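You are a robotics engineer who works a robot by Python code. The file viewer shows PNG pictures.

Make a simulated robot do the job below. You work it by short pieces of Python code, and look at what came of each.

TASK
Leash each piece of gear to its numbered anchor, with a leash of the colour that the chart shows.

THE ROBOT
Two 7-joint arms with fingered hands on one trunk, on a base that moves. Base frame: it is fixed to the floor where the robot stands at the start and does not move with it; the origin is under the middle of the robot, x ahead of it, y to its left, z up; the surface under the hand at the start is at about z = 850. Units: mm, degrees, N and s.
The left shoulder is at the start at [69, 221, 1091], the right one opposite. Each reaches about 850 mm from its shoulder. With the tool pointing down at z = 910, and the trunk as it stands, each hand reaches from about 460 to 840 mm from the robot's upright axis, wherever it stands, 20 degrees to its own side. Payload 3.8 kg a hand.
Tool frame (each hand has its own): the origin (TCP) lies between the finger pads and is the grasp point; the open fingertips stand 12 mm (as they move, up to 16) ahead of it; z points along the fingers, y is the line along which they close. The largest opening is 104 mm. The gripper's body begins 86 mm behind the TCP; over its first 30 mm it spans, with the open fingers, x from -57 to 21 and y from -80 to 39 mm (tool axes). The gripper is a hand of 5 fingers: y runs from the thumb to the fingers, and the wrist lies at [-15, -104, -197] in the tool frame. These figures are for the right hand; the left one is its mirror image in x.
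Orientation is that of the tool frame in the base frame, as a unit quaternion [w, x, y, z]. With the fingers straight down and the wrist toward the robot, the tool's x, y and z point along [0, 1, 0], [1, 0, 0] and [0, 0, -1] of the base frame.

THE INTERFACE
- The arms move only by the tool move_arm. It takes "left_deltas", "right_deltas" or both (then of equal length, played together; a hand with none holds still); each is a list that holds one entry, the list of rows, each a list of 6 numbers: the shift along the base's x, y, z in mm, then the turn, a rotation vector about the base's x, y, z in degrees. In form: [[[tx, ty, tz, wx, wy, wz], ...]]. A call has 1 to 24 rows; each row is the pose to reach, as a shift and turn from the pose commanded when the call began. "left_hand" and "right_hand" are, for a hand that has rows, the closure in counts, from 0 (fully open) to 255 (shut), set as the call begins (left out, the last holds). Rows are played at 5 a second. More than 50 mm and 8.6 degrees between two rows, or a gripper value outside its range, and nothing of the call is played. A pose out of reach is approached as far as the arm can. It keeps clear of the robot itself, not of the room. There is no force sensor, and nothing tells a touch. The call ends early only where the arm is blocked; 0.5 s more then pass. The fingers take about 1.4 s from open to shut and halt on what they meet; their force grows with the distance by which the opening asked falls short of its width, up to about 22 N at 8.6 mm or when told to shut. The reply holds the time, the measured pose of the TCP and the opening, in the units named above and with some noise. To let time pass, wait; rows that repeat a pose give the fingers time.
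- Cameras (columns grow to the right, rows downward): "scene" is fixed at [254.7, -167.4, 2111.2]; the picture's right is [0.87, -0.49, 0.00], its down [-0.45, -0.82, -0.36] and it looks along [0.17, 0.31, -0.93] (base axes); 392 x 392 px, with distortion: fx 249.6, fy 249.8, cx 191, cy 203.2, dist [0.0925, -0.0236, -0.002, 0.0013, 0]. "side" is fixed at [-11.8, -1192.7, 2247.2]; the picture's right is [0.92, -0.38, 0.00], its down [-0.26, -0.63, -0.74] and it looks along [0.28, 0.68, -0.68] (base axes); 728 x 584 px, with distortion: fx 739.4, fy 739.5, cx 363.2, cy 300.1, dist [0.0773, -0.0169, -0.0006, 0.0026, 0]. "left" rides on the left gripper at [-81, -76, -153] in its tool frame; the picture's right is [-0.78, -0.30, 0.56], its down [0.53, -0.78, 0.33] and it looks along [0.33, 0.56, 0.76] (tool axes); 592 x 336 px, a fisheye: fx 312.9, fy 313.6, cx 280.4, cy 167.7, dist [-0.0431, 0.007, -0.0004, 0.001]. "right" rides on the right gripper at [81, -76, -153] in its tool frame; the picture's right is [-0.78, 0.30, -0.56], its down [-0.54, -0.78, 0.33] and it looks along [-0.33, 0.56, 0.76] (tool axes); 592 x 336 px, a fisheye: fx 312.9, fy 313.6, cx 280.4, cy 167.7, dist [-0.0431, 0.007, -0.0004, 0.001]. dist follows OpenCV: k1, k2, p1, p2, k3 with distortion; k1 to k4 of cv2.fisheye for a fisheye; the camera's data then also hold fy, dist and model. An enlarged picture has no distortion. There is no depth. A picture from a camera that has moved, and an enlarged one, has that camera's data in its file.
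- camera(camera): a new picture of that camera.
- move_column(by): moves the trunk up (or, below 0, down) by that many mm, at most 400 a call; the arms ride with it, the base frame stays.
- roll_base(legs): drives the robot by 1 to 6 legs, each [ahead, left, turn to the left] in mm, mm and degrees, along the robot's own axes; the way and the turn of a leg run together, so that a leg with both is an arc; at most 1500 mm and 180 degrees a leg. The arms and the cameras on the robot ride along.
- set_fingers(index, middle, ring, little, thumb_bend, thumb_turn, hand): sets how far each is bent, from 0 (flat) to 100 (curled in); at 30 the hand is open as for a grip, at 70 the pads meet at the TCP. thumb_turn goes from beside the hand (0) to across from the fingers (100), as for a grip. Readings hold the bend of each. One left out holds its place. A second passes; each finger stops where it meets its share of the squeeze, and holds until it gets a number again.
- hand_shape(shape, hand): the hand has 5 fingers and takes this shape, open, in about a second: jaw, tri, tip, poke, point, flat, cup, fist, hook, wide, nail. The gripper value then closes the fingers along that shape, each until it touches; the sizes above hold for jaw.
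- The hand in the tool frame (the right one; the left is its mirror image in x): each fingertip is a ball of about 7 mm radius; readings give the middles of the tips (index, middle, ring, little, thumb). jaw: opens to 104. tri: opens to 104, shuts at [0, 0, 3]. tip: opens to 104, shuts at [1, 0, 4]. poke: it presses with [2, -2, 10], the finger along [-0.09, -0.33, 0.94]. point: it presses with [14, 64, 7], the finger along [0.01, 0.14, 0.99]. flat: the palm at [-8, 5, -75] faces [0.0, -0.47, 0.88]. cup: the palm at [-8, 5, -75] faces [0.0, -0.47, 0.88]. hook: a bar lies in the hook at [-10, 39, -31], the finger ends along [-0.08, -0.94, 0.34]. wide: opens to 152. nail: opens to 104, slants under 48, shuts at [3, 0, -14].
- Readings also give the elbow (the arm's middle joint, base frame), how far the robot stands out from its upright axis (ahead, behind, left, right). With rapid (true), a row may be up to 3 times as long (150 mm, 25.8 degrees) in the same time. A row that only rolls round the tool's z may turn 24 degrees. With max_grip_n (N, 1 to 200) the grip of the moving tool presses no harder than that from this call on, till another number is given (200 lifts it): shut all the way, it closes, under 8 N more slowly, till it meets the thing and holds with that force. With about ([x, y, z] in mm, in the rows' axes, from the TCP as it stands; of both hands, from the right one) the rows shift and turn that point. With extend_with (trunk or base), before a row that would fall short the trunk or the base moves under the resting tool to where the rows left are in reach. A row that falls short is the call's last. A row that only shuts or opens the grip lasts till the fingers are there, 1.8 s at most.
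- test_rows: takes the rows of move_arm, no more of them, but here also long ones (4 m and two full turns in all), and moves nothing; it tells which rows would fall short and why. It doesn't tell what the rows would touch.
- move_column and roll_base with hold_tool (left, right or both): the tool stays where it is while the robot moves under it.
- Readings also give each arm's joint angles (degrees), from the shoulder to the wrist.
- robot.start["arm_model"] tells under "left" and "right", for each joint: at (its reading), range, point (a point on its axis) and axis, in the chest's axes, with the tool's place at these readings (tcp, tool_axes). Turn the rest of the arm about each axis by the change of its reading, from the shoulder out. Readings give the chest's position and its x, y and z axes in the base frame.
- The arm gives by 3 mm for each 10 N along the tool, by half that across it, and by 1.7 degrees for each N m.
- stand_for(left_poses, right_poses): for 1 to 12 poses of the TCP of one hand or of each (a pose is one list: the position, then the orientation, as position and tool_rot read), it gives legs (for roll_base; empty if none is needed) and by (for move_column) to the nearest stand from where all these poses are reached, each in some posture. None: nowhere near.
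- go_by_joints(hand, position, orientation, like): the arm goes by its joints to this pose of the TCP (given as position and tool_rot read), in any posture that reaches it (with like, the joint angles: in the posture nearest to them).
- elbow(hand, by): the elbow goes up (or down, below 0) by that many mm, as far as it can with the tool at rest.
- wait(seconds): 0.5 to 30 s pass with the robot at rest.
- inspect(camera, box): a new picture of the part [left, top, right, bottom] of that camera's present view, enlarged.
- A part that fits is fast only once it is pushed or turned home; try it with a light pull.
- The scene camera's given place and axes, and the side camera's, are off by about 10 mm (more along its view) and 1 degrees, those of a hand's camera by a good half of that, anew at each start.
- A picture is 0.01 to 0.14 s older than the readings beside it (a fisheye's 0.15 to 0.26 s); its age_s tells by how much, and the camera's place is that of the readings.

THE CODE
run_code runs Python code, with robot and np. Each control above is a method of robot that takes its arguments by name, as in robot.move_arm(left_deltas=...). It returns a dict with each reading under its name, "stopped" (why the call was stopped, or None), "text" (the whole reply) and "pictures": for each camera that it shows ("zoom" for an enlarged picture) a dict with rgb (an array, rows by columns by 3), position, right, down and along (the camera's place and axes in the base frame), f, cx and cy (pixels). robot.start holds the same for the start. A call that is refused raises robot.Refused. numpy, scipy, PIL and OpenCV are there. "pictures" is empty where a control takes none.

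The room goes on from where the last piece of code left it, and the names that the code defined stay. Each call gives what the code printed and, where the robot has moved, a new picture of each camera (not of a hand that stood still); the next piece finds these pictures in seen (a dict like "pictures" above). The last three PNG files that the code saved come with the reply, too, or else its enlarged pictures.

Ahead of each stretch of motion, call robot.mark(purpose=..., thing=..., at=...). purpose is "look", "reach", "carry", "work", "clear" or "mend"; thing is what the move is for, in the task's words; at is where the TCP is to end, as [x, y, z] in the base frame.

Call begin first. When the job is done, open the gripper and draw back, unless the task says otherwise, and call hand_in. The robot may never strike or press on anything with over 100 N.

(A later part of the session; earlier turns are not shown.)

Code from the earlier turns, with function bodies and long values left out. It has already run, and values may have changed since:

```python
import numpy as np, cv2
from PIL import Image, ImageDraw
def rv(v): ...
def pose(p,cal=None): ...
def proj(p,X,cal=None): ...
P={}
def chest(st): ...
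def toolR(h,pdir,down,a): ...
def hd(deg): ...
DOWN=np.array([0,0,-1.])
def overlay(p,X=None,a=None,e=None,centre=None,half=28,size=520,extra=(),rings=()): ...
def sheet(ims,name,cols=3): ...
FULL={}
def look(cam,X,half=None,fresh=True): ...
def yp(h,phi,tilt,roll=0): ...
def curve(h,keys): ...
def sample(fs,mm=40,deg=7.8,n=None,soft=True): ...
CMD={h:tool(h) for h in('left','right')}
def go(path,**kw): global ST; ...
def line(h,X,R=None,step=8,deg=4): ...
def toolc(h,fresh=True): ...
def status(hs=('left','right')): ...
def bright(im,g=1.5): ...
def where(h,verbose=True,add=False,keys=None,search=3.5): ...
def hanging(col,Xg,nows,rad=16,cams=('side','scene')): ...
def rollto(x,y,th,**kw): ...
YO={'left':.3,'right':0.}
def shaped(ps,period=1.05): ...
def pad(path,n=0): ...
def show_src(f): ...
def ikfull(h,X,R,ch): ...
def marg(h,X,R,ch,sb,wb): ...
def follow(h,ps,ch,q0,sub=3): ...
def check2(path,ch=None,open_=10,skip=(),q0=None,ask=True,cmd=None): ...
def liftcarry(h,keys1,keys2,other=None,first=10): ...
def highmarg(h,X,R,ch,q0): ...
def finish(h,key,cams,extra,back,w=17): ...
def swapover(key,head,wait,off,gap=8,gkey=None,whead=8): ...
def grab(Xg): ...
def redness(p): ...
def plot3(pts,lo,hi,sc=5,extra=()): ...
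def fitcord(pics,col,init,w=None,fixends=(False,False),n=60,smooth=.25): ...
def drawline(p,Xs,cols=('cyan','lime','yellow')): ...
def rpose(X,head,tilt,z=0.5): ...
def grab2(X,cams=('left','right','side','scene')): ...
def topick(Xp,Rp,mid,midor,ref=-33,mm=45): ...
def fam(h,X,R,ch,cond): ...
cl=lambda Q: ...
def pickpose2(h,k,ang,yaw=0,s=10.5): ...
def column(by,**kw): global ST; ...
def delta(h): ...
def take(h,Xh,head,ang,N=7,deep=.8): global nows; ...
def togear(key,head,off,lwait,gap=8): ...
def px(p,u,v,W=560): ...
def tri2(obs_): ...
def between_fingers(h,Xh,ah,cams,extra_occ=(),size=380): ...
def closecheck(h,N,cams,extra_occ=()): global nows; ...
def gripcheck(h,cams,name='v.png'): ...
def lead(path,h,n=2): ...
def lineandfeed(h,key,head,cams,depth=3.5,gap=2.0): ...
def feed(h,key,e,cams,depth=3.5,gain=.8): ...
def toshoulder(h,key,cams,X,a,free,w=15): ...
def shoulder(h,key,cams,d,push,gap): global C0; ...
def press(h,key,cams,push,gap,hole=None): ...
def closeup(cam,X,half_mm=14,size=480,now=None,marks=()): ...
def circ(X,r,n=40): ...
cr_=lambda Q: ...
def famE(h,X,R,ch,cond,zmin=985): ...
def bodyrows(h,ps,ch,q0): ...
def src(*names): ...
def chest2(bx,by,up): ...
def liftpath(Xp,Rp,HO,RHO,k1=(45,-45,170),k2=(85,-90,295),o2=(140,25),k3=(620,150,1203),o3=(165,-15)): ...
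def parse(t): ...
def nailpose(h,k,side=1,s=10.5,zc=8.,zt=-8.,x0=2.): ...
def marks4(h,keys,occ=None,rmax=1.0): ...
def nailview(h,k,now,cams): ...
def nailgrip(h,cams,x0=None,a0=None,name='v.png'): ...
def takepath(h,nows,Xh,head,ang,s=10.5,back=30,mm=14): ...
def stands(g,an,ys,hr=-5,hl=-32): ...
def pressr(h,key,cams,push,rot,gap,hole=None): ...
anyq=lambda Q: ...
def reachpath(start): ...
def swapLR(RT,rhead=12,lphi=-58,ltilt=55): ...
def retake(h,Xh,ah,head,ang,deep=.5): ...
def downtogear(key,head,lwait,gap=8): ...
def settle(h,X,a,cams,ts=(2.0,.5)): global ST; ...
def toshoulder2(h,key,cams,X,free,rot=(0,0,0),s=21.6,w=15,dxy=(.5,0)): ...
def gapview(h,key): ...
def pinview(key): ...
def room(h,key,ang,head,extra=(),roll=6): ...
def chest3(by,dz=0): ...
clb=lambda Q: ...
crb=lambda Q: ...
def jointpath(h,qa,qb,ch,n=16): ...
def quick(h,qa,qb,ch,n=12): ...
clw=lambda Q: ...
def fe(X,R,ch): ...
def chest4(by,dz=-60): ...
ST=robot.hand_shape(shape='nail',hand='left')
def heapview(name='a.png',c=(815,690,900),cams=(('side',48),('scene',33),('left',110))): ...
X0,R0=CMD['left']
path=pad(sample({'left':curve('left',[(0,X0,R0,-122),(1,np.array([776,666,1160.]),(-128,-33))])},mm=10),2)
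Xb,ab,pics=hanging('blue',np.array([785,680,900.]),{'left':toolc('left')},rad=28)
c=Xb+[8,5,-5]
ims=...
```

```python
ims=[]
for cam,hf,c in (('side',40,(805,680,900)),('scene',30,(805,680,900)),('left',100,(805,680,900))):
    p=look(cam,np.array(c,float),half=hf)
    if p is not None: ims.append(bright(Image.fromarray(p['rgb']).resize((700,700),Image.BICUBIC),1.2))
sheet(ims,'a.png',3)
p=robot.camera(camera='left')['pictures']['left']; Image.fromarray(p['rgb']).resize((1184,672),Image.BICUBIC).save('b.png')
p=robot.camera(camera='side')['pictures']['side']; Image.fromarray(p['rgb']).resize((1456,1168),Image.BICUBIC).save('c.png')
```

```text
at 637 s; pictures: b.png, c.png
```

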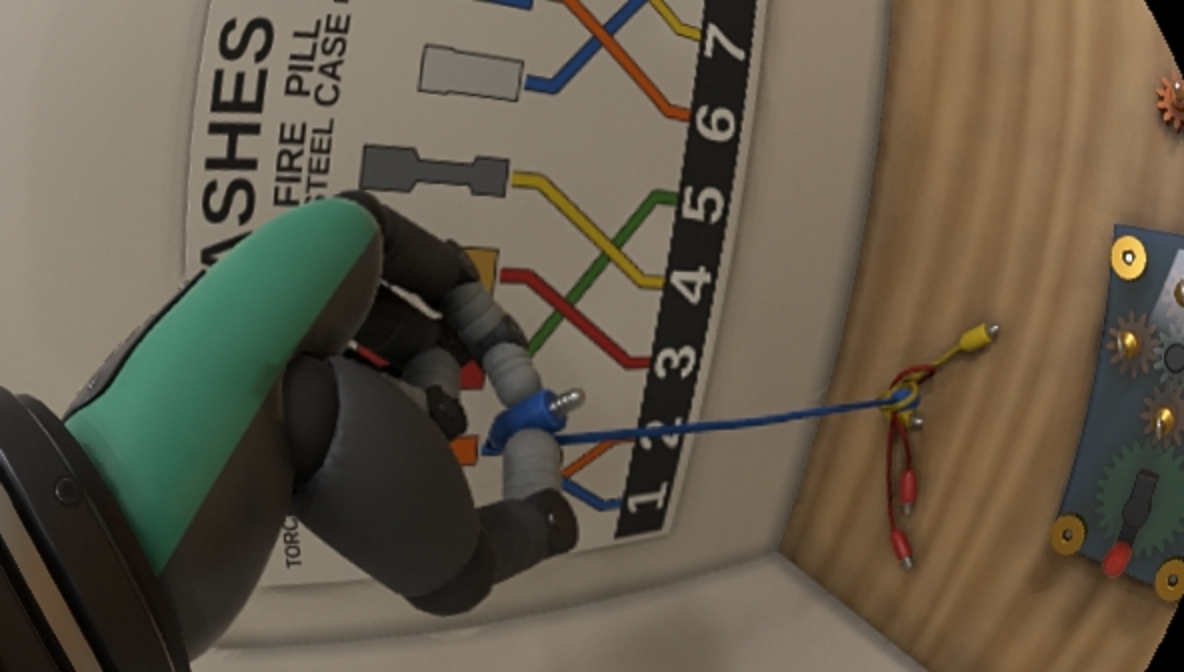

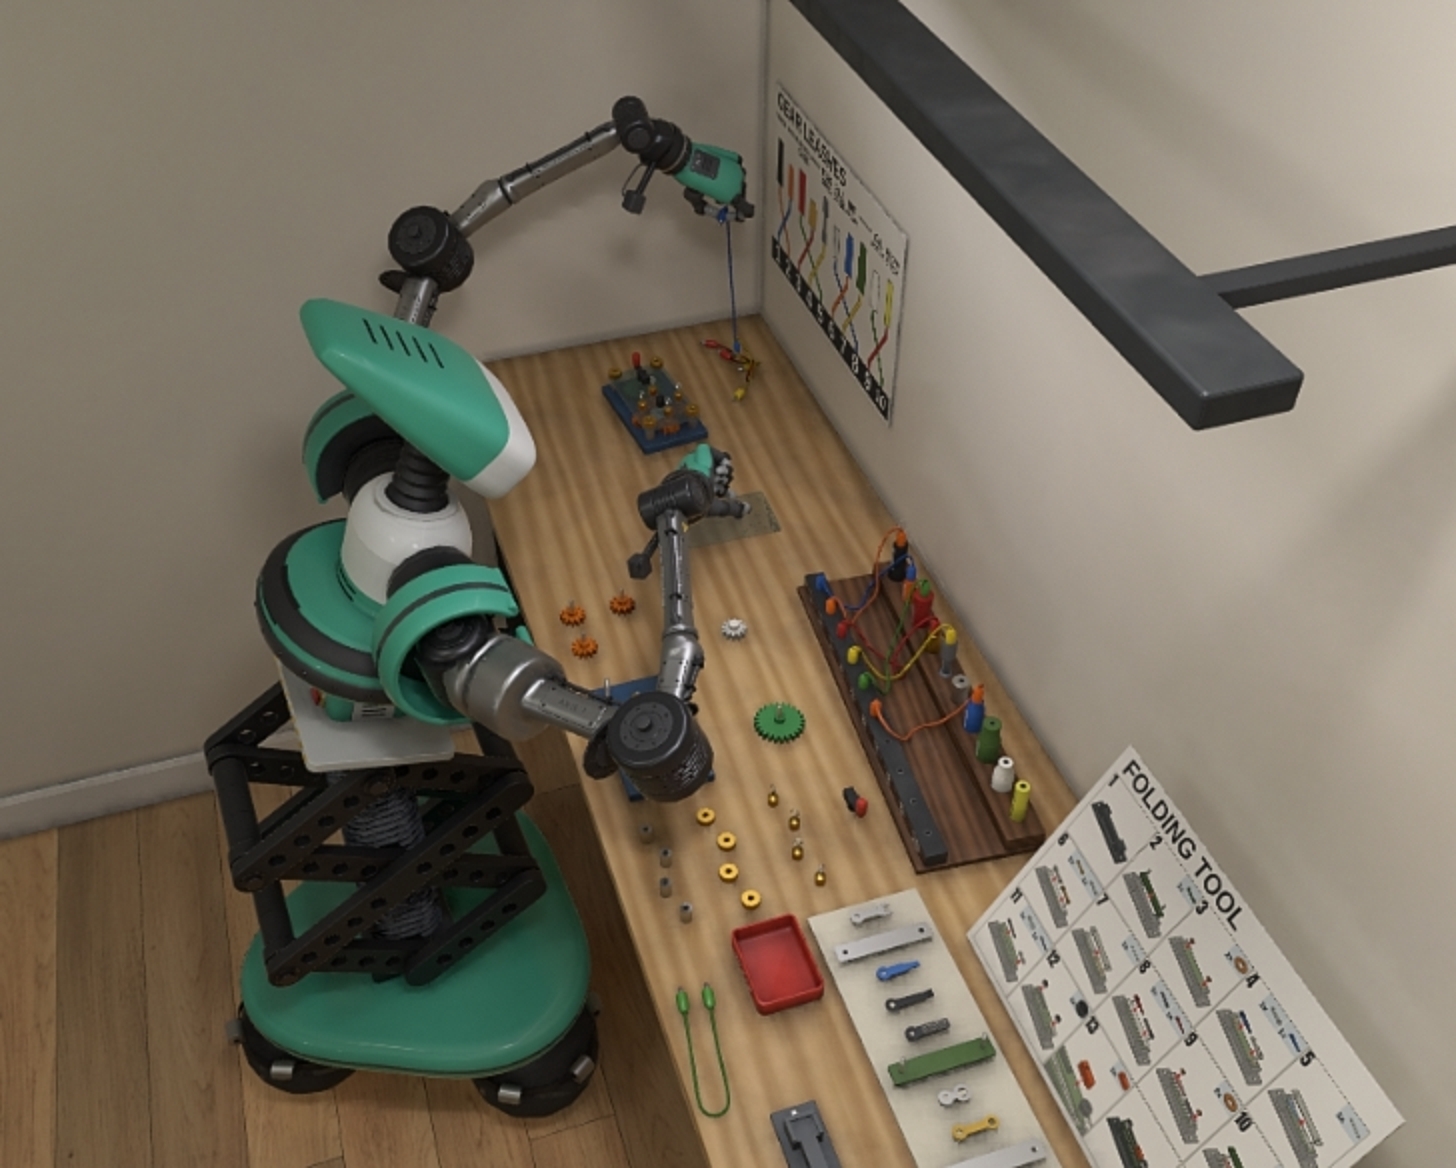

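View /tmp/a.png

```text
The path /tmp/a.png does not exist. Please provide a valid path.
```

```python
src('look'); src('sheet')
ims=[]
for cam,hf,c in (('side',48,(805,680,900)),('scene',33,(805,680,900)),('left',50,(802,680,905))):
    im=closeup(cam,np.array(c,float),half_mm=85 if cam!='left' else 50,size=640)
    ims.append(im)
sheet(ims,'a.png',3)
```

```text
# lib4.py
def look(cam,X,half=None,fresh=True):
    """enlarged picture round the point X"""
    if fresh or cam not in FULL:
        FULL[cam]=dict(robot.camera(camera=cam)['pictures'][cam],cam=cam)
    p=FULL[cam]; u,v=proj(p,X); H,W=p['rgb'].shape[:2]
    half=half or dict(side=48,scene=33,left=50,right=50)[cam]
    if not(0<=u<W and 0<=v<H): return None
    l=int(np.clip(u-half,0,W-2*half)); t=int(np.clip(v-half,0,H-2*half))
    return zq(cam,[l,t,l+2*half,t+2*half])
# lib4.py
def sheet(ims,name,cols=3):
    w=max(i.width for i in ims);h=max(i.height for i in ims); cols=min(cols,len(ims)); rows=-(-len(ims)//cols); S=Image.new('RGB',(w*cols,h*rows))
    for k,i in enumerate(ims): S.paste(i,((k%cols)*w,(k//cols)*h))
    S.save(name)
at 637 s; pictures: a.png
```

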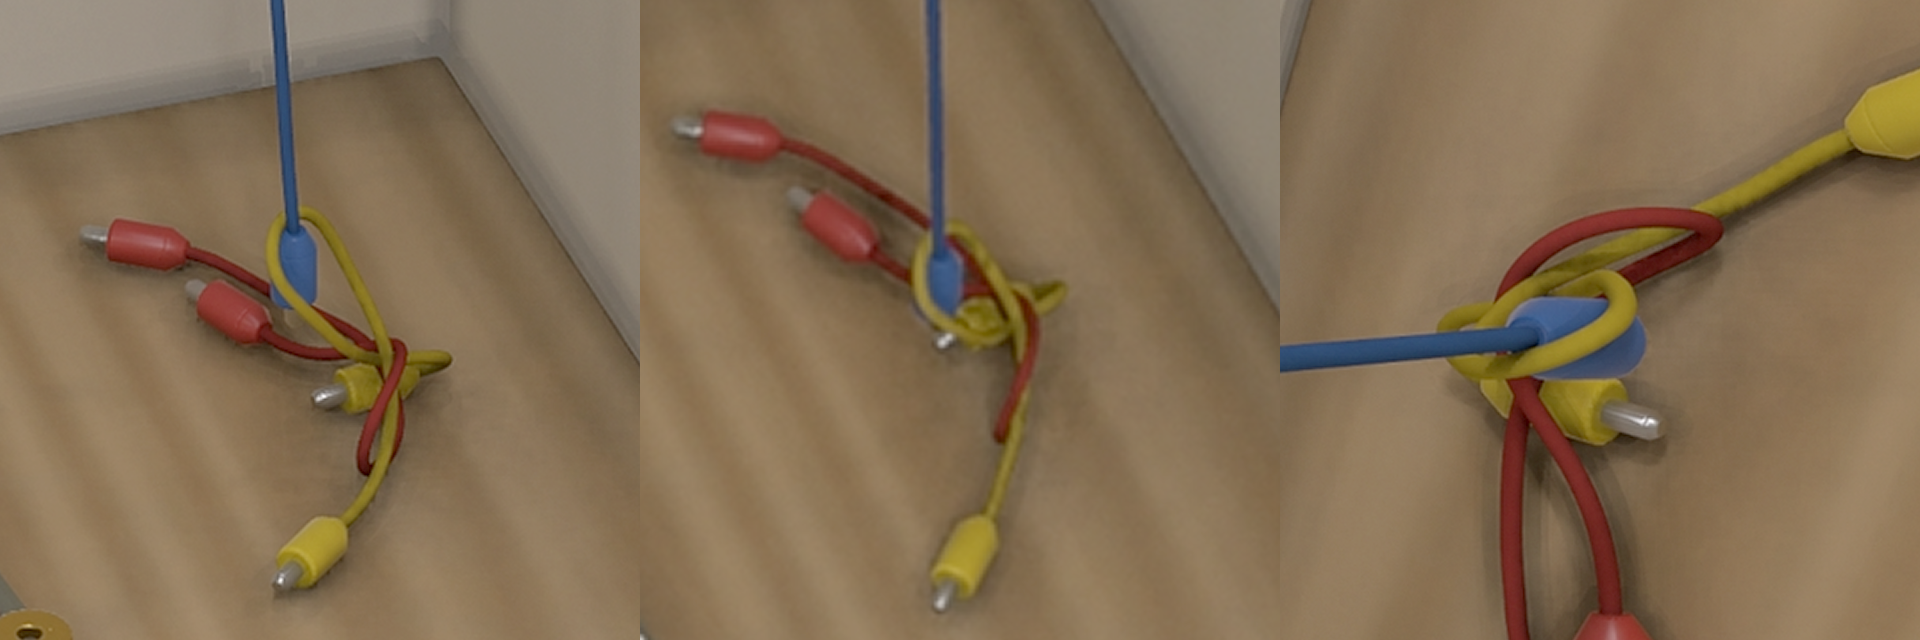

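```python
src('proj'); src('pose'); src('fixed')
def cuview(cam,X,half_mm,size=640):
    X=np.array(X,float); p=look(cam,X,half=dict(side=48,scene=33,left=50,right=50)[cam])
    C,R=pose(p); sc=p['f']/((X-C)@R[:,2]); u,v=proj(p,X); r=half_mm*sc
    def ray_(x,y):
        uu=u-r+x/size*2*r; vv=v-r+y/size*2*r
        d=R@np.array([(uu-p['cx'])/p['f'],(vv-p['cy'])/p['f'],1]); return C,d/np.linalg.norm(d)
    def pr(Y):
        uu,vv=proj(p,np.array(Y,float)); return np.array([(uu-u+r)/(2*r)*size,(vv-v+r)/(2*r)*size])
    return ray_,pr,C
V={'side':cuview('side',(805,680,900),85),'scene':cuview('scene',(805,680,900),85),'left':cuview('left',(802,680,905),50)}
def tri_(**o):
    A=np.zeros((3,3));b=np.zeros(3);rs=[]
    for c,(x,y) in o.items():
        C,d=V[c][0](x,y); M=np.eye(3)-np.outer(d,d); A+=M;b+=M@C; rs.append((C,d))
    X=np.linalg.solve(A,b); return X.round(1),[round(np.linalg.norm(np.cross(X-C,d)),1) for C,d in rs]
print({c:V[c][2].round(0) for c in V})
print('cone',tri_(side=(293,230),scene=(300,252),left=(250,335)))
print('cone',tri_(side=(293,230),left=(250,335)))
print('Y2b pin tip',tri_(side=(315,400),scene=(298,345),left=(380,428)))
print('Y2a cone',tri_(side=(345,520),scene=(350,515),left=(570,135)))
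print('red loop',tri_(side=(366,470),scene=(360,438),left=(440,228)))
print('yellow small loop',tri_(side=(448,360),scene=(423,290),left=(162,325)))
for q in ((355,300),(340,275),(320,345),(280,362),(260,290)):
    print(q,'apex?',tri_(side=(302,210),scene=(315,226),left=q),tri_(side=(272,245),scene=(277,265),left=q))
```

```text
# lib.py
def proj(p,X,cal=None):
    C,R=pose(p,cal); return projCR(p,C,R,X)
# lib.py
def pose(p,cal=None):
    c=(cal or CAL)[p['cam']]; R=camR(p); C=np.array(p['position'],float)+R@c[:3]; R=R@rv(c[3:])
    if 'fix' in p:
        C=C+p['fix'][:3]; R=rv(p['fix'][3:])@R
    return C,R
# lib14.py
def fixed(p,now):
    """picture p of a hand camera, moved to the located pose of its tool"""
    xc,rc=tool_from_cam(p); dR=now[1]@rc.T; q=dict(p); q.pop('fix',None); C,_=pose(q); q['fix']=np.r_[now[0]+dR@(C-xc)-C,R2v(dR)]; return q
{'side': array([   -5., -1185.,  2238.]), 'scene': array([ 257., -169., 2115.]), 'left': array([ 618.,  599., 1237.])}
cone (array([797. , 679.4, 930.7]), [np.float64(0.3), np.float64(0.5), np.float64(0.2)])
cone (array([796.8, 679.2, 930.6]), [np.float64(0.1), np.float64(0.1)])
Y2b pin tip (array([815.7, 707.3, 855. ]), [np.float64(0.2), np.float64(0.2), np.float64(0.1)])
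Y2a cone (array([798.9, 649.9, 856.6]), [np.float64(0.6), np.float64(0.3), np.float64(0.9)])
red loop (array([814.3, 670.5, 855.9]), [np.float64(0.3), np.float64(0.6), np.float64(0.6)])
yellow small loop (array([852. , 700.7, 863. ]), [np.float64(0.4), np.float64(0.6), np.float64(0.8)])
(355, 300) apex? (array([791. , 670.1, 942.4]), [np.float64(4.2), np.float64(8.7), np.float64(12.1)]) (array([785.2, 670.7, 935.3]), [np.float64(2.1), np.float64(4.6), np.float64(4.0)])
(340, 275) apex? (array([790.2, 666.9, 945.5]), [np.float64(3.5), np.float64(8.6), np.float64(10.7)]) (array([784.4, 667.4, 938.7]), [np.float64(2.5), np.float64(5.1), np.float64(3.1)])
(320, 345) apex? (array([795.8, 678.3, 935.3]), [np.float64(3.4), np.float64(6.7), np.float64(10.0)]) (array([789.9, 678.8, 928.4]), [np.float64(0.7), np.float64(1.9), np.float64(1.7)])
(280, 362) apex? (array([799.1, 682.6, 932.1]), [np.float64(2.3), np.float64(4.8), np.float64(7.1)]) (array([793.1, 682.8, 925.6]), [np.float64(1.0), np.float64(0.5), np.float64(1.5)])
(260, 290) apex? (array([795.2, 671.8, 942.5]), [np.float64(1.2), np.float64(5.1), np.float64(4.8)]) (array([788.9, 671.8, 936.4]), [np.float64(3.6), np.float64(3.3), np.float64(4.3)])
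at 637 s; pictures: 4891_zoom.png, 4893_zoom.png, 4895_zoom.png
```

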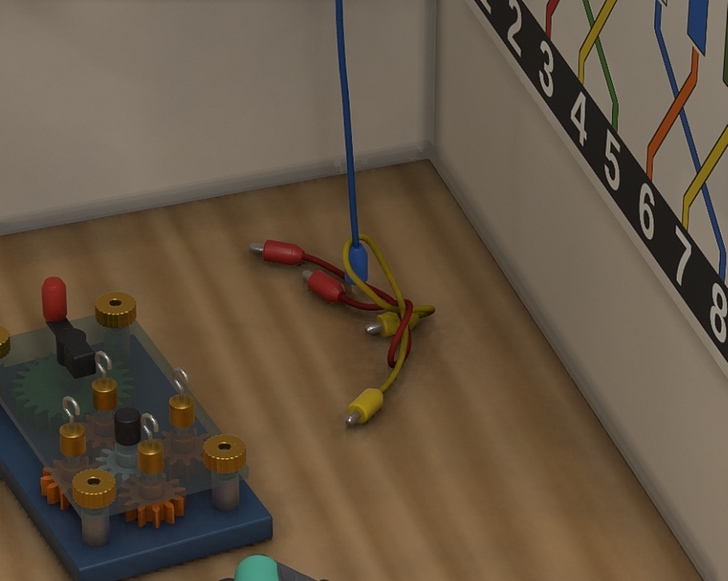

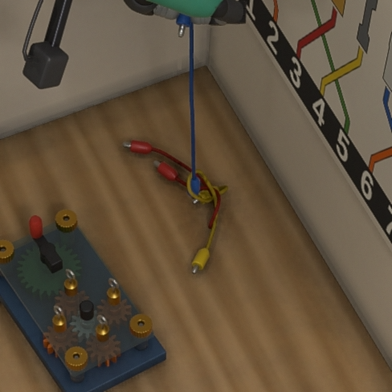

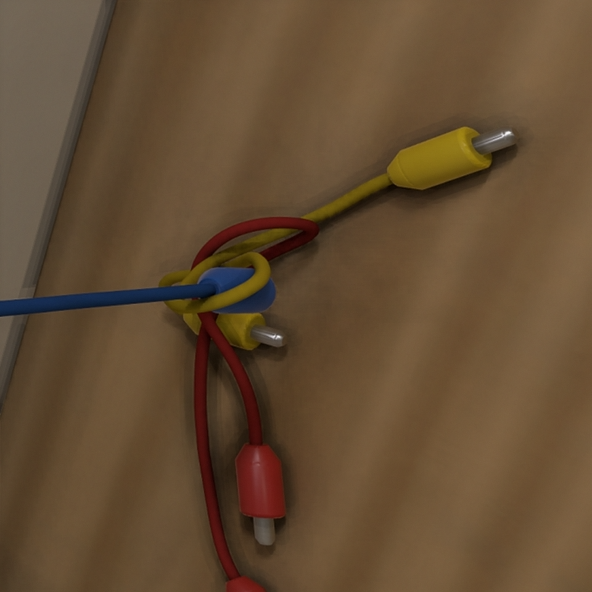

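```python
from scipy.interpolate import splprep,splev
def dense(P,n=200):
    P=np.array(P,float); tck,u=splprep(P.T,s=0,k=3); return np.array(splev(np.linspace(0,1,n),tck)).T
S_=dense([(385,345),(365,290),(345,250),(322,220),(305,212),(285,215),(273,235),(272,260),(285,295),(315,325),(355,353),(400,358),(445,358)],40)
C_=dense([(378,330),(365,290),(345,255),(325,232),(312,226),(292,232),(278,260),(280,290),(295,320),(320,337),(350,335),(380,310),(420,290)])
L_=dense([(430,225),(330,255),(265,278),(215,305),(192,340),(200,368),(240,370),(310,348),(350,315),(345,285),(320,275),(290,288),(200,310),(165,320)])
for s in S_:
    C,d=V['side'][0](*s); best=None
    for z in np.arange(850,960,.5):
        X=C+d*(z-C[2])/d[2]; e=np.linalg.norm(C_-V['scene'][1](X),axis=1).min()**2+.35*np.linalg.norm(L_-V['left'][1](X),axis=1).min()**2
        if best is None or e<best[0]: best=(e,X)
    print(s.round(0),best[1].round(1),round(best[0]**.5,1))
print('plug face',tri_(side=(293,299),left=(335,338)))
```

```text
[385. 345.] [826.9 686.5 882.5] 0.9
[382. 334.] [825.7 686.2 886.5] 1.2
[378. 323.] [824.5 685.9 890.5] 1.3
[374. 312.] [823.1 685.5 894.5] 1.4
[370. 302.] [820.7 682.9 900. ] 1.3
[365. 291.] [819.8 683.8 903. ] 1.3
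[361. 281.] [818.5 683.9 906.5] 1.4
[356. 270.] [816.4 682.6 911. ] 1.2
[351. 260.] [814.6 682.  915. ] 0.9
[345. 250.] [812.7 681.4 919. ] 1.2
[339. 240.] [810.4 680.1 923.5] 1.2
[332. 230.] [808.4 680.  927. ] 2.4
[325. 222.] [807.8 683.8 927.5] 2.6
[315. 216.] [805.8 685.5 929. ] 1.9
[304. 212.] [803.3 686.8 930. ] 1.0
[292. 212.] [799.4 685.9 931.5] 1.4
[282. 217.] [795.7 683.9 932. ] 2.0
[276. 227.] [793.3 682.6 930.5] 1.9
[272. 238.] [791.5 680.7 928.5] 1.4
[271. 250.] [790.3 678.6 926.5] 1.4
[272. 261.] [785.7 667.2 931. ] 1.2
[275. 272.] [790.8 677.5 920. ] 1.4
[279. 283.] [791.5 676.6 917. ] 1.3
[284. 293.] [792.8 675.8 914. ] 1.1
[291. 302.] [794.2 674.6 911.5] 1.1
[299. 311.] [796.1 673.7 909. ] 1.6
[307. 318.] [798.6 673.7 906. ] 2.3
[316. 326.] [801.1 673.6 903. ] 1.7
[325. 334.] [804.  674.2 899.5] 0.7
[334. 341.] [806.9 674.9 896. ] 2.3
[344. 347.] [810.5 676.7 892. ] 4.5
[354. 352.] [814.4 678.9 888. ] 5.5
[364. 356.] [818.8 681.9 884. ] 5.0
[376. 358.] [823.4 684.7 880.5] 5.3
[387. 358.] [827.6 686.7 878. ] 0.7
[399. 358.] [833.1 691.  874. ] 9.0
[411. 358.] [842.6 704.4 863.5] 9.2
[423. 357.] [845.  702.  864.5] 2.4
[434. 357.] [848.1 701.4 864. ] 6.4
[445. 358.] [850.4 699.2 864.5] 4.6
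plug face (array([797.7, 681.3, 907.6]), [np.float64(0.0), np.float64(0.0)])
at 637 s; pictures: none, as the robot has not moved
```

```python
ch=chest(ST); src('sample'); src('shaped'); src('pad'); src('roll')
for X,o in (((774,660,1190),(-128,-33)),((772,655,1205),(-128,-35)),((768,645,1215),(-130,-38)),((760,620,1220),(-135,-40)),((730,540,1225),(-150,-44)),((700,470,1228),(-170,-47)),((685,432,1230),(-180,-48))):
    print(X,o,fe(X,yp('left',*o),ch))
```

```text
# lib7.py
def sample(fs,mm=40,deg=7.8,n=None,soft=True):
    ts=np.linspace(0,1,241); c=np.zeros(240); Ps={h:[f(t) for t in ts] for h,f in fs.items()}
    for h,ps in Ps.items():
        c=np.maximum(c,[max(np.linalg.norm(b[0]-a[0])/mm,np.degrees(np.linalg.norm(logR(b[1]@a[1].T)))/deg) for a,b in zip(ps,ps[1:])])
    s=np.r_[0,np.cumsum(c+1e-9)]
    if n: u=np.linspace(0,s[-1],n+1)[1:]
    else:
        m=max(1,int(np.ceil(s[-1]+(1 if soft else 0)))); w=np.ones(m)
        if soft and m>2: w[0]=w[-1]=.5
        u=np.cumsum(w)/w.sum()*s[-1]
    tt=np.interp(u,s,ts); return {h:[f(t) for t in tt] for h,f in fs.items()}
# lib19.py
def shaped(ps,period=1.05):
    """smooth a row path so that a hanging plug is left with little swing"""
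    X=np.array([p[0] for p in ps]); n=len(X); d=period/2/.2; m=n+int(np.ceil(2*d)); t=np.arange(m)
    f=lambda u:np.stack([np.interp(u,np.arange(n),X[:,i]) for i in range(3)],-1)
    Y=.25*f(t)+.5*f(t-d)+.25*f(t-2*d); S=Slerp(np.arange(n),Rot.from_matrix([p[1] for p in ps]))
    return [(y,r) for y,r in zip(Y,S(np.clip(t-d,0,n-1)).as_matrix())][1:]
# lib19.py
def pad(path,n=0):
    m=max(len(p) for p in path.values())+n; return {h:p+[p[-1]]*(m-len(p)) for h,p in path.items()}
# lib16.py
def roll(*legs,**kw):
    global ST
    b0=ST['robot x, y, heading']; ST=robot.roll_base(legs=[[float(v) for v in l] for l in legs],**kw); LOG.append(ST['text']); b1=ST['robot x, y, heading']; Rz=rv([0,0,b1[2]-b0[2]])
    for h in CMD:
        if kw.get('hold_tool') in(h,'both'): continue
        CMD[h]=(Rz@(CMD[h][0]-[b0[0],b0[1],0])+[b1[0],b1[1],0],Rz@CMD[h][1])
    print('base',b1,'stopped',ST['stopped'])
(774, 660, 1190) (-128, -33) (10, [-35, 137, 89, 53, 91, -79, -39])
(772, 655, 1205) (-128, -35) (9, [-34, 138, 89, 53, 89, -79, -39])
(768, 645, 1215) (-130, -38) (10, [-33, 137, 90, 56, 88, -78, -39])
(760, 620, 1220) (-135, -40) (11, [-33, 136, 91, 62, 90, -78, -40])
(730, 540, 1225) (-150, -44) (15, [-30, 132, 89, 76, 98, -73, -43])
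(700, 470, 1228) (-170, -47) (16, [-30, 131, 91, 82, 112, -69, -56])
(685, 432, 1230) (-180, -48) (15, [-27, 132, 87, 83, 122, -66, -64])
at 637 s; pictures: none, as the robot has not moved
```

```python
ps=line('left',np.array([769,648,1210.]),yp('left',-130,-37),step=10)
check2({'left':ps},open_=10)
robot.mark(purpose='carry',thing='blue leash',at=[769,648,1210])
go({'left':ps}); status(('left',))
sheet([closeup(cam,np.array((800,675,920),float),half_mm=95 if cam!='left' else 60,size=640) for cam in('side','scene','left')],'a.png',3)
```

```text
left 6 rows; margin 9 at 5 err 0.0 step 2 end q [-24, 138, 70, 56, 102, -72, -40] elbow [348.0, 673.0, 1196.0] clear ((97.6, 'back wall', 'ringPIP'), 0) body 194
between arms ((353.1, 'cam', 'litMCP'), 0)
robot: every row is in reach
left cmd [ 769.  648. 1210.] read off [-3.  -1.7 -0.8] [-0.1 -0.5  0.1] cam off [-3.3  0.  -1.9] [-0.  -0.4  0.1] w 6.5 q [-19, 139, 61, 58, 109, -69, -40] elbow [336, 669, 1205]
at 640 s; pictures: scene, left, side, a.png
```

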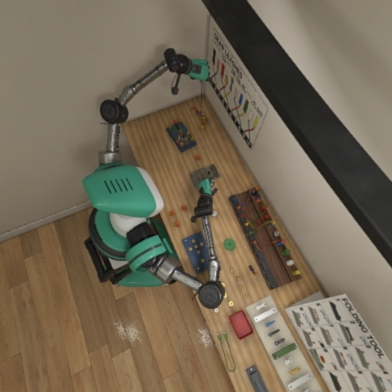

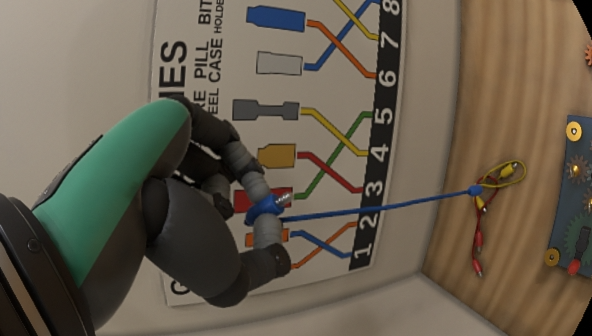

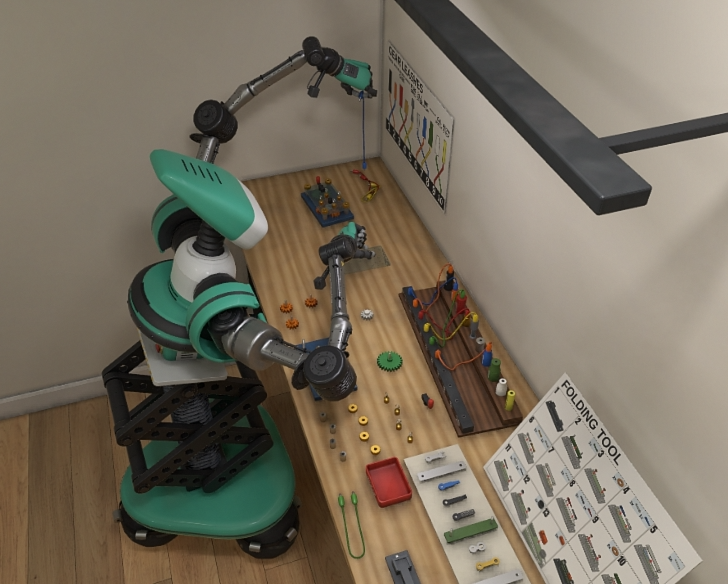

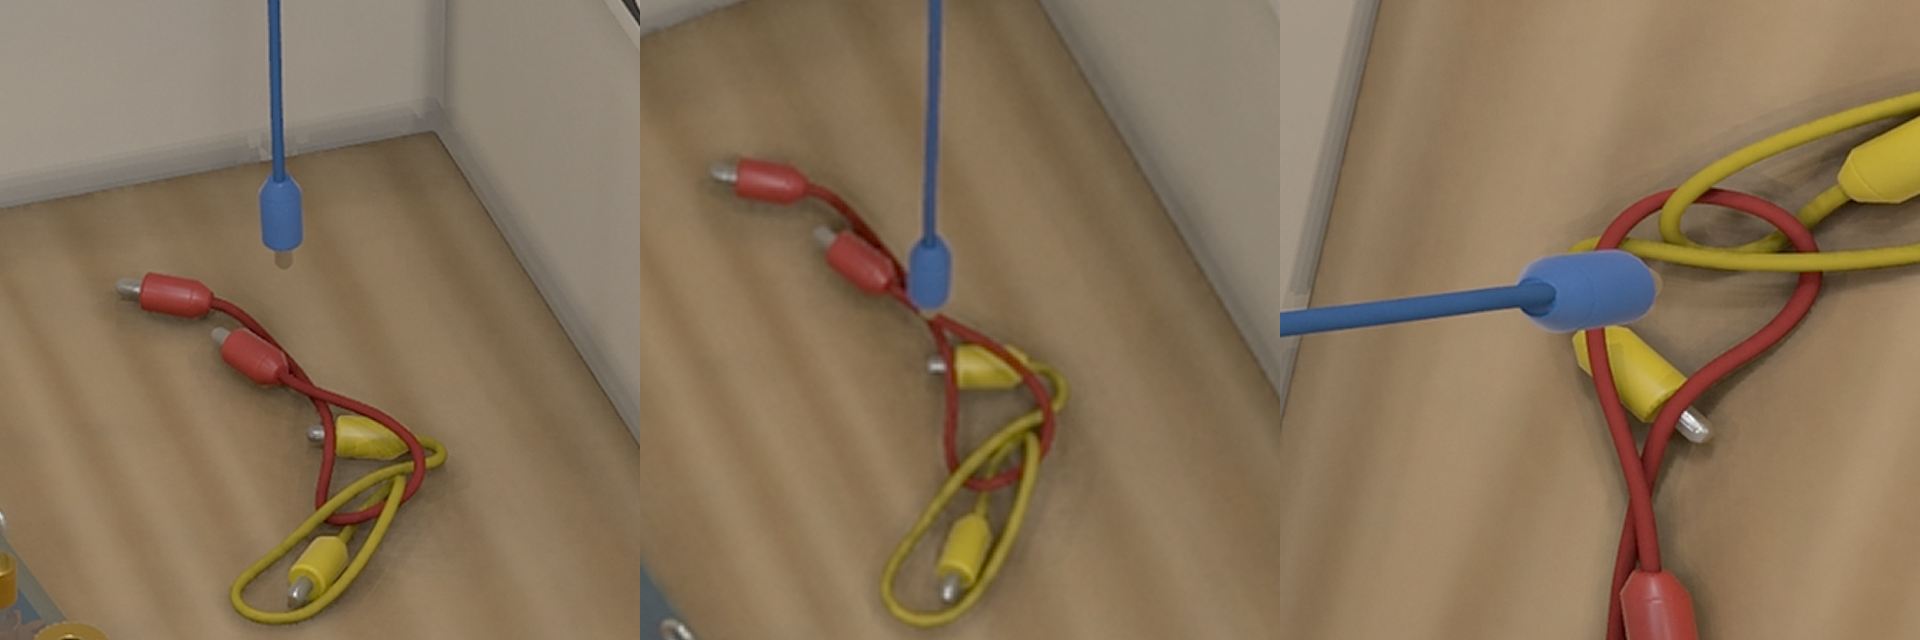

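```python
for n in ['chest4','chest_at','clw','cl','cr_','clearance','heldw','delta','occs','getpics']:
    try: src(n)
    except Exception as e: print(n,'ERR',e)
def grip54(h,s=10.5):
    a=np.array([np.sin(np.radians(54))*(1 if h=='right' else -1),0,np.cos(np.radians(54))]); return (np.array([0,YO[h],3.3])+s*a,a)
def uppose(h,key,head,dz=7.5,roll=0,ang=54):
    R=toolR(h,DOWN,hd(head),ang); R=rv(hd(head)*roll*(1 if h=='right' else -1))@R; return P[key]+[0,0,dz]-R@[0,0,3.3],R
for by in (-240,-280,-320):
    c4=chest4(by); print('base y',by)
    print('  G6',[famE('right',*uppose('right','G6',-11,z,r),c4,cr_) for z,r in((18,0),(12,6))])
    for hdg in (0,10,20,30):
        print('  A8',hdg,[fe(*uppose('left','A8',hdg,z,r),c4) for z,r in((18,0),(12,6))])
for hdg in(-10,0,10,20,30): print(hdg,room('left','A8',54,hdg))
```

```text
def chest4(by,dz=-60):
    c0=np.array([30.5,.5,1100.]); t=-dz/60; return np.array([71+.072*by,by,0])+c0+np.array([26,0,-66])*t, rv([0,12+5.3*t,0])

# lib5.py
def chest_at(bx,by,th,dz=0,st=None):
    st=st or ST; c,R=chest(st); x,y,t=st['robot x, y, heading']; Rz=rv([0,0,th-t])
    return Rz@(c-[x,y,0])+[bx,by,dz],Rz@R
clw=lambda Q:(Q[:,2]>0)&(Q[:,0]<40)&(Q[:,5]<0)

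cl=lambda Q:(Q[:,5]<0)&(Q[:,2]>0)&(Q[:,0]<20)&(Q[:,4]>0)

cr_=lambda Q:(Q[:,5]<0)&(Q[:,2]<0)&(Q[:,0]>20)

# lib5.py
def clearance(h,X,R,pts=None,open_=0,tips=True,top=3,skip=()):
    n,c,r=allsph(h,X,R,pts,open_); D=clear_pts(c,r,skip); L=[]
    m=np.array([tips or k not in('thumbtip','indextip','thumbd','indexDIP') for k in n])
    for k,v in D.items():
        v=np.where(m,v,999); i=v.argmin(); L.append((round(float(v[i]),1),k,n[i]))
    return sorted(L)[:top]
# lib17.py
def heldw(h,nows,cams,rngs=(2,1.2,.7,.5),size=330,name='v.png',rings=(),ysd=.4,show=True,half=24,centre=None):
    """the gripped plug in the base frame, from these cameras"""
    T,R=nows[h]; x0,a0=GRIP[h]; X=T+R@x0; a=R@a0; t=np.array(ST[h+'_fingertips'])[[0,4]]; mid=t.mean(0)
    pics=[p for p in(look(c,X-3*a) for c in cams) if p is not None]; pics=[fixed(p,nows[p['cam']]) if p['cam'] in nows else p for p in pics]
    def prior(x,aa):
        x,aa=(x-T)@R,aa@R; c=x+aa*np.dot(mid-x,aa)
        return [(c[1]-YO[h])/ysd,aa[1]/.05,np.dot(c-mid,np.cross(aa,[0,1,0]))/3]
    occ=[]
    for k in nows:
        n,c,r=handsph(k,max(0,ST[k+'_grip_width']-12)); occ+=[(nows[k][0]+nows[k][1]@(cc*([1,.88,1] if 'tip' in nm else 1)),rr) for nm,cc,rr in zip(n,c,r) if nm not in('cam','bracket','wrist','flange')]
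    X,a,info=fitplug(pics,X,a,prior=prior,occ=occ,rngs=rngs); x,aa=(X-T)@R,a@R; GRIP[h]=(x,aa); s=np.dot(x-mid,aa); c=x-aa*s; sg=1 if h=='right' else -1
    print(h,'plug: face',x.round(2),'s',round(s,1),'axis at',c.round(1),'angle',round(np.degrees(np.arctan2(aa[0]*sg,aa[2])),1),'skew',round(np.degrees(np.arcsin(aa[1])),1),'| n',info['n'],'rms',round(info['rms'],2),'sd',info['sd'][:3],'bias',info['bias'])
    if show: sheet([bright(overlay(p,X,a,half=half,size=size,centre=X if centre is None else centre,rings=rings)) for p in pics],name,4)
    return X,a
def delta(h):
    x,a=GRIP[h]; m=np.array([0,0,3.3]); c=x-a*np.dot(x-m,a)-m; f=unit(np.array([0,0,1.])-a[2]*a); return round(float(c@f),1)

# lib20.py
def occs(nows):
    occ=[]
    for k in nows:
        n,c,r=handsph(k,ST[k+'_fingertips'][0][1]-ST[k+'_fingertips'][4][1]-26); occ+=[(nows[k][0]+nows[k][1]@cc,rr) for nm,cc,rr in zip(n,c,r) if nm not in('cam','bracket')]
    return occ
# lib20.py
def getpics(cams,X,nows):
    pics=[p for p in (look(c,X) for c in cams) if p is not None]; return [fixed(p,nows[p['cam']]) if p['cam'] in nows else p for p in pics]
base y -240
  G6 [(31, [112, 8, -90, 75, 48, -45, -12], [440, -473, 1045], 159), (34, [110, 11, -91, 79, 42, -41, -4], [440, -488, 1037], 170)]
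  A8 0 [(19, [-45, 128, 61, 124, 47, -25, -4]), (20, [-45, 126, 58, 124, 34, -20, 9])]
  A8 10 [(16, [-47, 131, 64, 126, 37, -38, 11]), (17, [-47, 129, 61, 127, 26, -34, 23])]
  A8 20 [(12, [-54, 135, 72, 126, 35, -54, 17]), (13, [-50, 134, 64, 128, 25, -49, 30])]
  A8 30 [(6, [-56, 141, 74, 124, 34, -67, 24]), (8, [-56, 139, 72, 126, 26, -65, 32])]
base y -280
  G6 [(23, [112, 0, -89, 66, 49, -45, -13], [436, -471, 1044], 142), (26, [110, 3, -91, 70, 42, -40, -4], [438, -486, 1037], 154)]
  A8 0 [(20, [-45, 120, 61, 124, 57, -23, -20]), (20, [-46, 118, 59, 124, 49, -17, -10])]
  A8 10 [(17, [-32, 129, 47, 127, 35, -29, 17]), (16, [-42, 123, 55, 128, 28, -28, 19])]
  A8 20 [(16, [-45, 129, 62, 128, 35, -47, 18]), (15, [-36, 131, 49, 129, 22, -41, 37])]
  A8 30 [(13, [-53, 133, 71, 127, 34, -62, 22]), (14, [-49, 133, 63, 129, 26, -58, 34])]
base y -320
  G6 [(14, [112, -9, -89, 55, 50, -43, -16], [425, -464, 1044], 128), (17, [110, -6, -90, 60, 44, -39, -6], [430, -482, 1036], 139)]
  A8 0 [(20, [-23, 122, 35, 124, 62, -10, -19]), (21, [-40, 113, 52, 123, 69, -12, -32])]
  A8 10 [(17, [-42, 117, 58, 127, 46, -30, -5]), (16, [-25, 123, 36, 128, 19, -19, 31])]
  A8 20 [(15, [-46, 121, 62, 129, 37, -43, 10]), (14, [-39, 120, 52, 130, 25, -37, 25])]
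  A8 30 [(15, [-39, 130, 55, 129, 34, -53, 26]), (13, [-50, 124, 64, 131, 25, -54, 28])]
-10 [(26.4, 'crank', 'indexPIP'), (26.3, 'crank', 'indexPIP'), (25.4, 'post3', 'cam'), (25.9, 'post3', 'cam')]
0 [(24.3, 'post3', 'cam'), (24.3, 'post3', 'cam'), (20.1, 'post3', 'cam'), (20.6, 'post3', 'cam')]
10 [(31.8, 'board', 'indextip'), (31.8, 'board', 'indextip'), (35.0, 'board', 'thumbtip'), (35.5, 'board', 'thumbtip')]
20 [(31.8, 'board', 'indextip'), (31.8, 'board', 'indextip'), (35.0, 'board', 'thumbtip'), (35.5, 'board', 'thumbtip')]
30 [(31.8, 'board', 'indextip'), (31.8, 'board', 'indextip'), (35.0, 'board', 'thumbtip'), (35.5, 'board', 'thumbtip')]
at 640 s; pictures: none, as the robot has not moved
```

```python
c4=chest4(-280)
for rel in ((570,130),(590,150),(590,110),(560,170)):
    x,y=51+rel[0],-280+rel[1]
    print(rel,'Ltop',fe((x,y,1230),yp('left',-180,-48),c4),'Rlow',famE('right',np.array([x+18,y,992.]),toolR('right',DOWN,hd(8),54),c4,cr_)[:2],'Rtop',famE('right',np.array([x+5,y,1215.]),toolR('right',DOWN,hd(12),54),c4,cr_)[:2])
    print('     Llow',[fe((x+5,y+2,980),yp('left',p,t),c4) for p,t in((-170,-62),(-165,-68),(-168,-54))])
```

```text
(570, 130) Ltop (15, [-27, 132, 91, 88, 119, -66, -57]) Rlow (42, [128, 23, -96, 102, 67, -37, -18]) Rtop (35, [135, 13, -69, 76, 94, -62, -48])
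     Llow [(11, [-21, 117, 48, 133, 48, -31, -2]), (8, [-21, 120, 45, 136, 29, -39, 15]), (15, [-22, 119, 52, 129, 65, -33, -11])]
(590, 150) Ltop (15, [-27, 132, 88, 83, 122, -66, -63]) Rlow (42, [120, 19, -88, 95, 66, -41, -24]) Rtop (32, [137, 9, -73, 68, 97, -58, -52])
     Llow [(16, [-14, 119, 39, 128, 49, -24, -3]), (12, [-31, 114, 55, 132, 33, -37, 3]), (19, [-21, 118, 49, 125, 70, -30, -18])]
(590, 110) Ltop (11, [-27, 136, 88, 84, 119, -64, -58]) Rlow (43, [121, 26, -89, 101, 69, -40, -27]) Rtop (37, [133, 15, -67, 74, 94, -63, -52])
     Llow [(16, [-15, 129, 40, 128, 39, -25, 14]), (13, [-29, 125, 53, 131, 29, -40, 15]), (20, [-36, 122, 66, 124, 63, -38, -12])]
(560, 170) Ltop (21, [-25, 126, 89, 89, 122, -68, -61]) Rlow (39, [123, 16, -91, 99, 63, -42, -16]) Rtop (31, [139, 8, -74, 72, 96, -58, -45])
     Llow [(9, [10, 130, 12, 135, 22, -13, 33]), (5, [-38, 104, 63, 139, 38, -40, -7]), (13, [7, 127, 19, 131, 71, -16, -9])]
at 640 s; pictures: none, as the robot has not moved
```

```python
b=ST['robot x, y, heading']; Xe=np.array([b[0]+588,b[1]+150,1230.])
f_=curve('left',[(0,*CMD['left'],-130),(.5,np.array([728,540,1226.]),(-152,-44)),(1,Xe,(-180,-48))])
p=sample({'left':f_},mm=42)['left']; p=shaped([CMD['left']]+p)
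q=check2({'left':p},open_=0)
robot.mark(purpose='carry',thing='blue leash',at=[639,-130,1230])
if go({'left':p}):
    rollto(51,-280,0)
status()
nows={k:where(k,search=7) for k in('left','right')}
Xh,ah,pics=hanging('blue',nows['left'][0]+[20,0,-248],nows,rad=22)
sheet([bright(overlay(p,Xh,ah,half=40,size=420)) for p in pics],'v.png',4)
```

```text
left 14 rows; margin 7 at 0 err 0.0 step 6 end q [-26, 132, 87, 84, 122, -66, -63] elbow [334.0, 699.0, 1179.0] clear ((105.3, 'back wall', 'ringPIP'), 0) body 144
between arms ((216.1, 'indexPIP', 'litMCP'), 13)
robot: every row is in reach
base [53.1, -300.2, 0.4] stopped None
left cmd [ 640.3 -147.1 1230. ] read off [-3.7  2.8  2. ] [-0.2  0.1  0.2] cam off [-3.5  4.5  1.4] [-0.2 -0.   0.2] w 6.5 q [-20, 132, 78, 84, 128, -63, -65] elbow [276, 120, 1192]
right cmd [ 564.9 -351.1 1000. ] read off [-2.5  1.2  1.5] [-0.7  0.  -0.6] cam off [-3.  -1.   3.2] [-0.5  0.  -0.6] w 17.6 q [119, 64, -80, 133, 81, -45, -36] elbow [299, -770, 1059]
left located: off command [-3.9  4.   0.6] [-0.15  0.11  0.09] | camera place moved by [-0.3  -0.79 -0.74  0.03  0.12 -0.08] | marks 8 [0.05 0.09 0.17 0.22 0.21 0.16 0.11 0.11]
right located: off command [-2.4 -0.1  1.9] [-0.55  0.07 -0.53] | camera place moved by [ 0.56 -0.38  0.31 -0.01  0.05  0.04] | marks 8 [0.07 0.04 0.05 0.03 0.11 0.05 0.07 0.04]
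hanging [ 640.1 -147.1  979.7] [-0.019 -0.012 -1.   ] score 0.93 ['side', 'scene', 'left', 'right'] [58, 43, 51, 72] 0.6 [0.04 0.04 0.04 0.06 0.11]
at 648 s; pictures: scene, right, left, side, v.png
```

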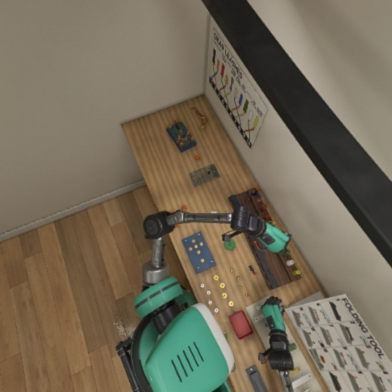

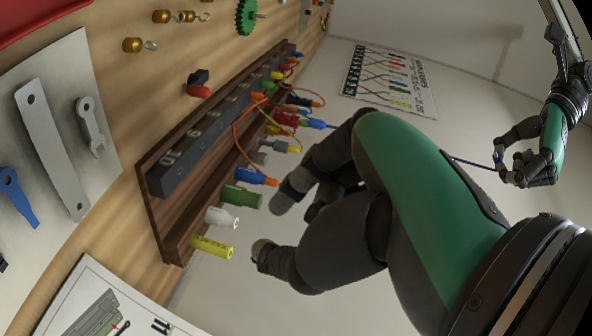

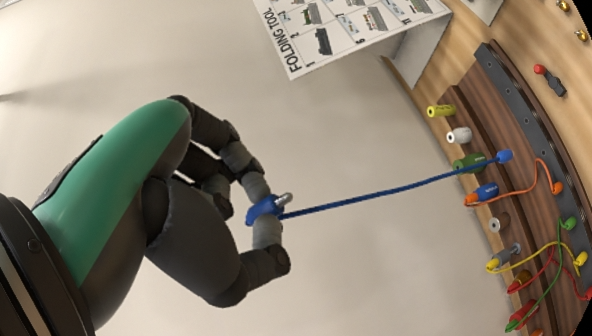

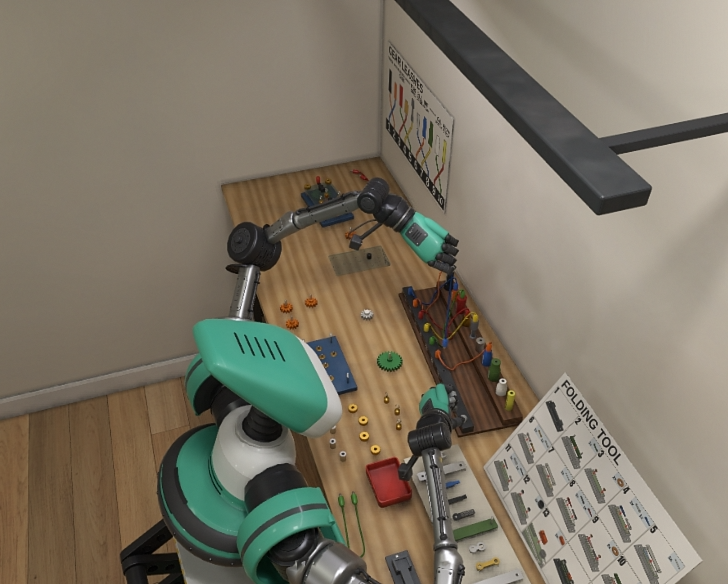

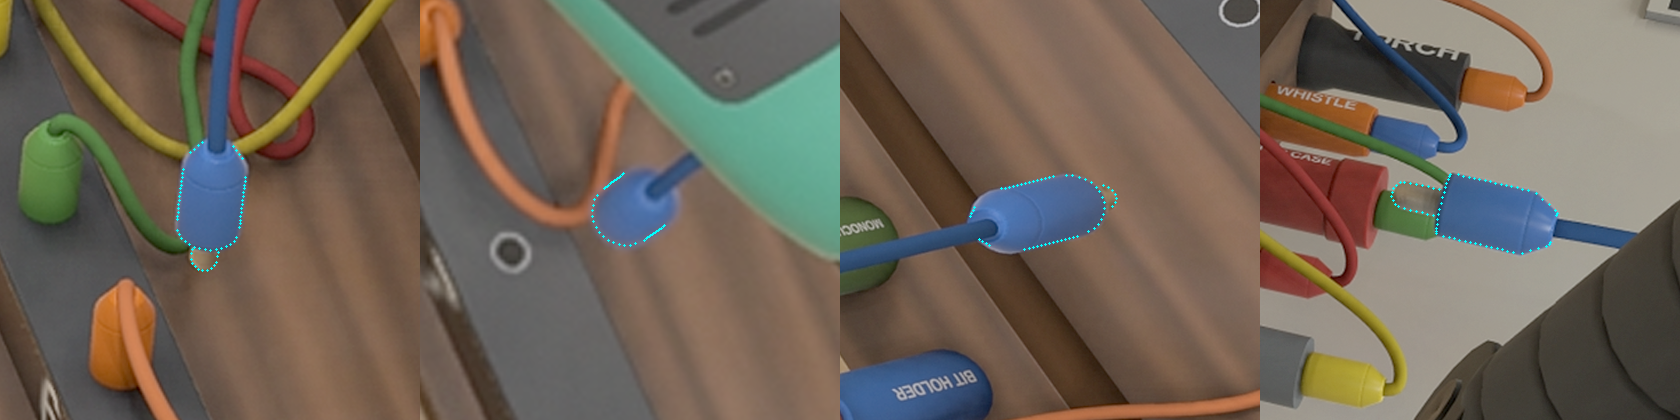

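```python
Xh2,ah2,pics=hanging('blue',Xh,nows,rad=14); print(nows['left'][0].round(1))
path=takepath('right',nows,Xh2,8,54,back=35,mm=26); q=check2(path,open_=15)
print([p[0].round(0).tolist() for p in path['right']])
```

```text
hanging [ 640.2 -147.1  979.6] [-0.011 -0.005 -1.   ] score 0.9 ['side', 'scene', 'left', 'right'] [58, 43, 51, 72] 0.57 [0.04 0.04 0.04 0.06 0.11]
[ 636.4 -143.1 1230.6]
right 13 rows; margin 12 at 0 err 0.0 step 5 end q [118, 21, -86, 100, 63, -44, -22] elbow [426.0, -592.0, 1076.0] clear ((94.9, 'pA6', 'indexm'), 10) body 96
between arms ((118.5, 'indexPIP', 'wrist'), 10)
robot: every row is in reach
[[566.0, -339.0, 999.0], [569.0, -315.0, 998.0], [571.0, -292.0, 997.0], [574.0, -268.0, 996.0], [578.0, -244.0, 995.0], [582.0, -221.0, 993.0], [587.0, -197.0, 992.0], [593.0, -174.0, 991.0], [605.0, -154.0, 990.0], [628.0, -149.0, 990.0], [640.0, -149.0, 990.0], [640.0, -149.0, 990.0], [640.0, -149.0, 990.0]]
at 648 s; pictures: scene, side, 4934_zoom.png, 4936_zoom.png, 4938_zoom.png
```

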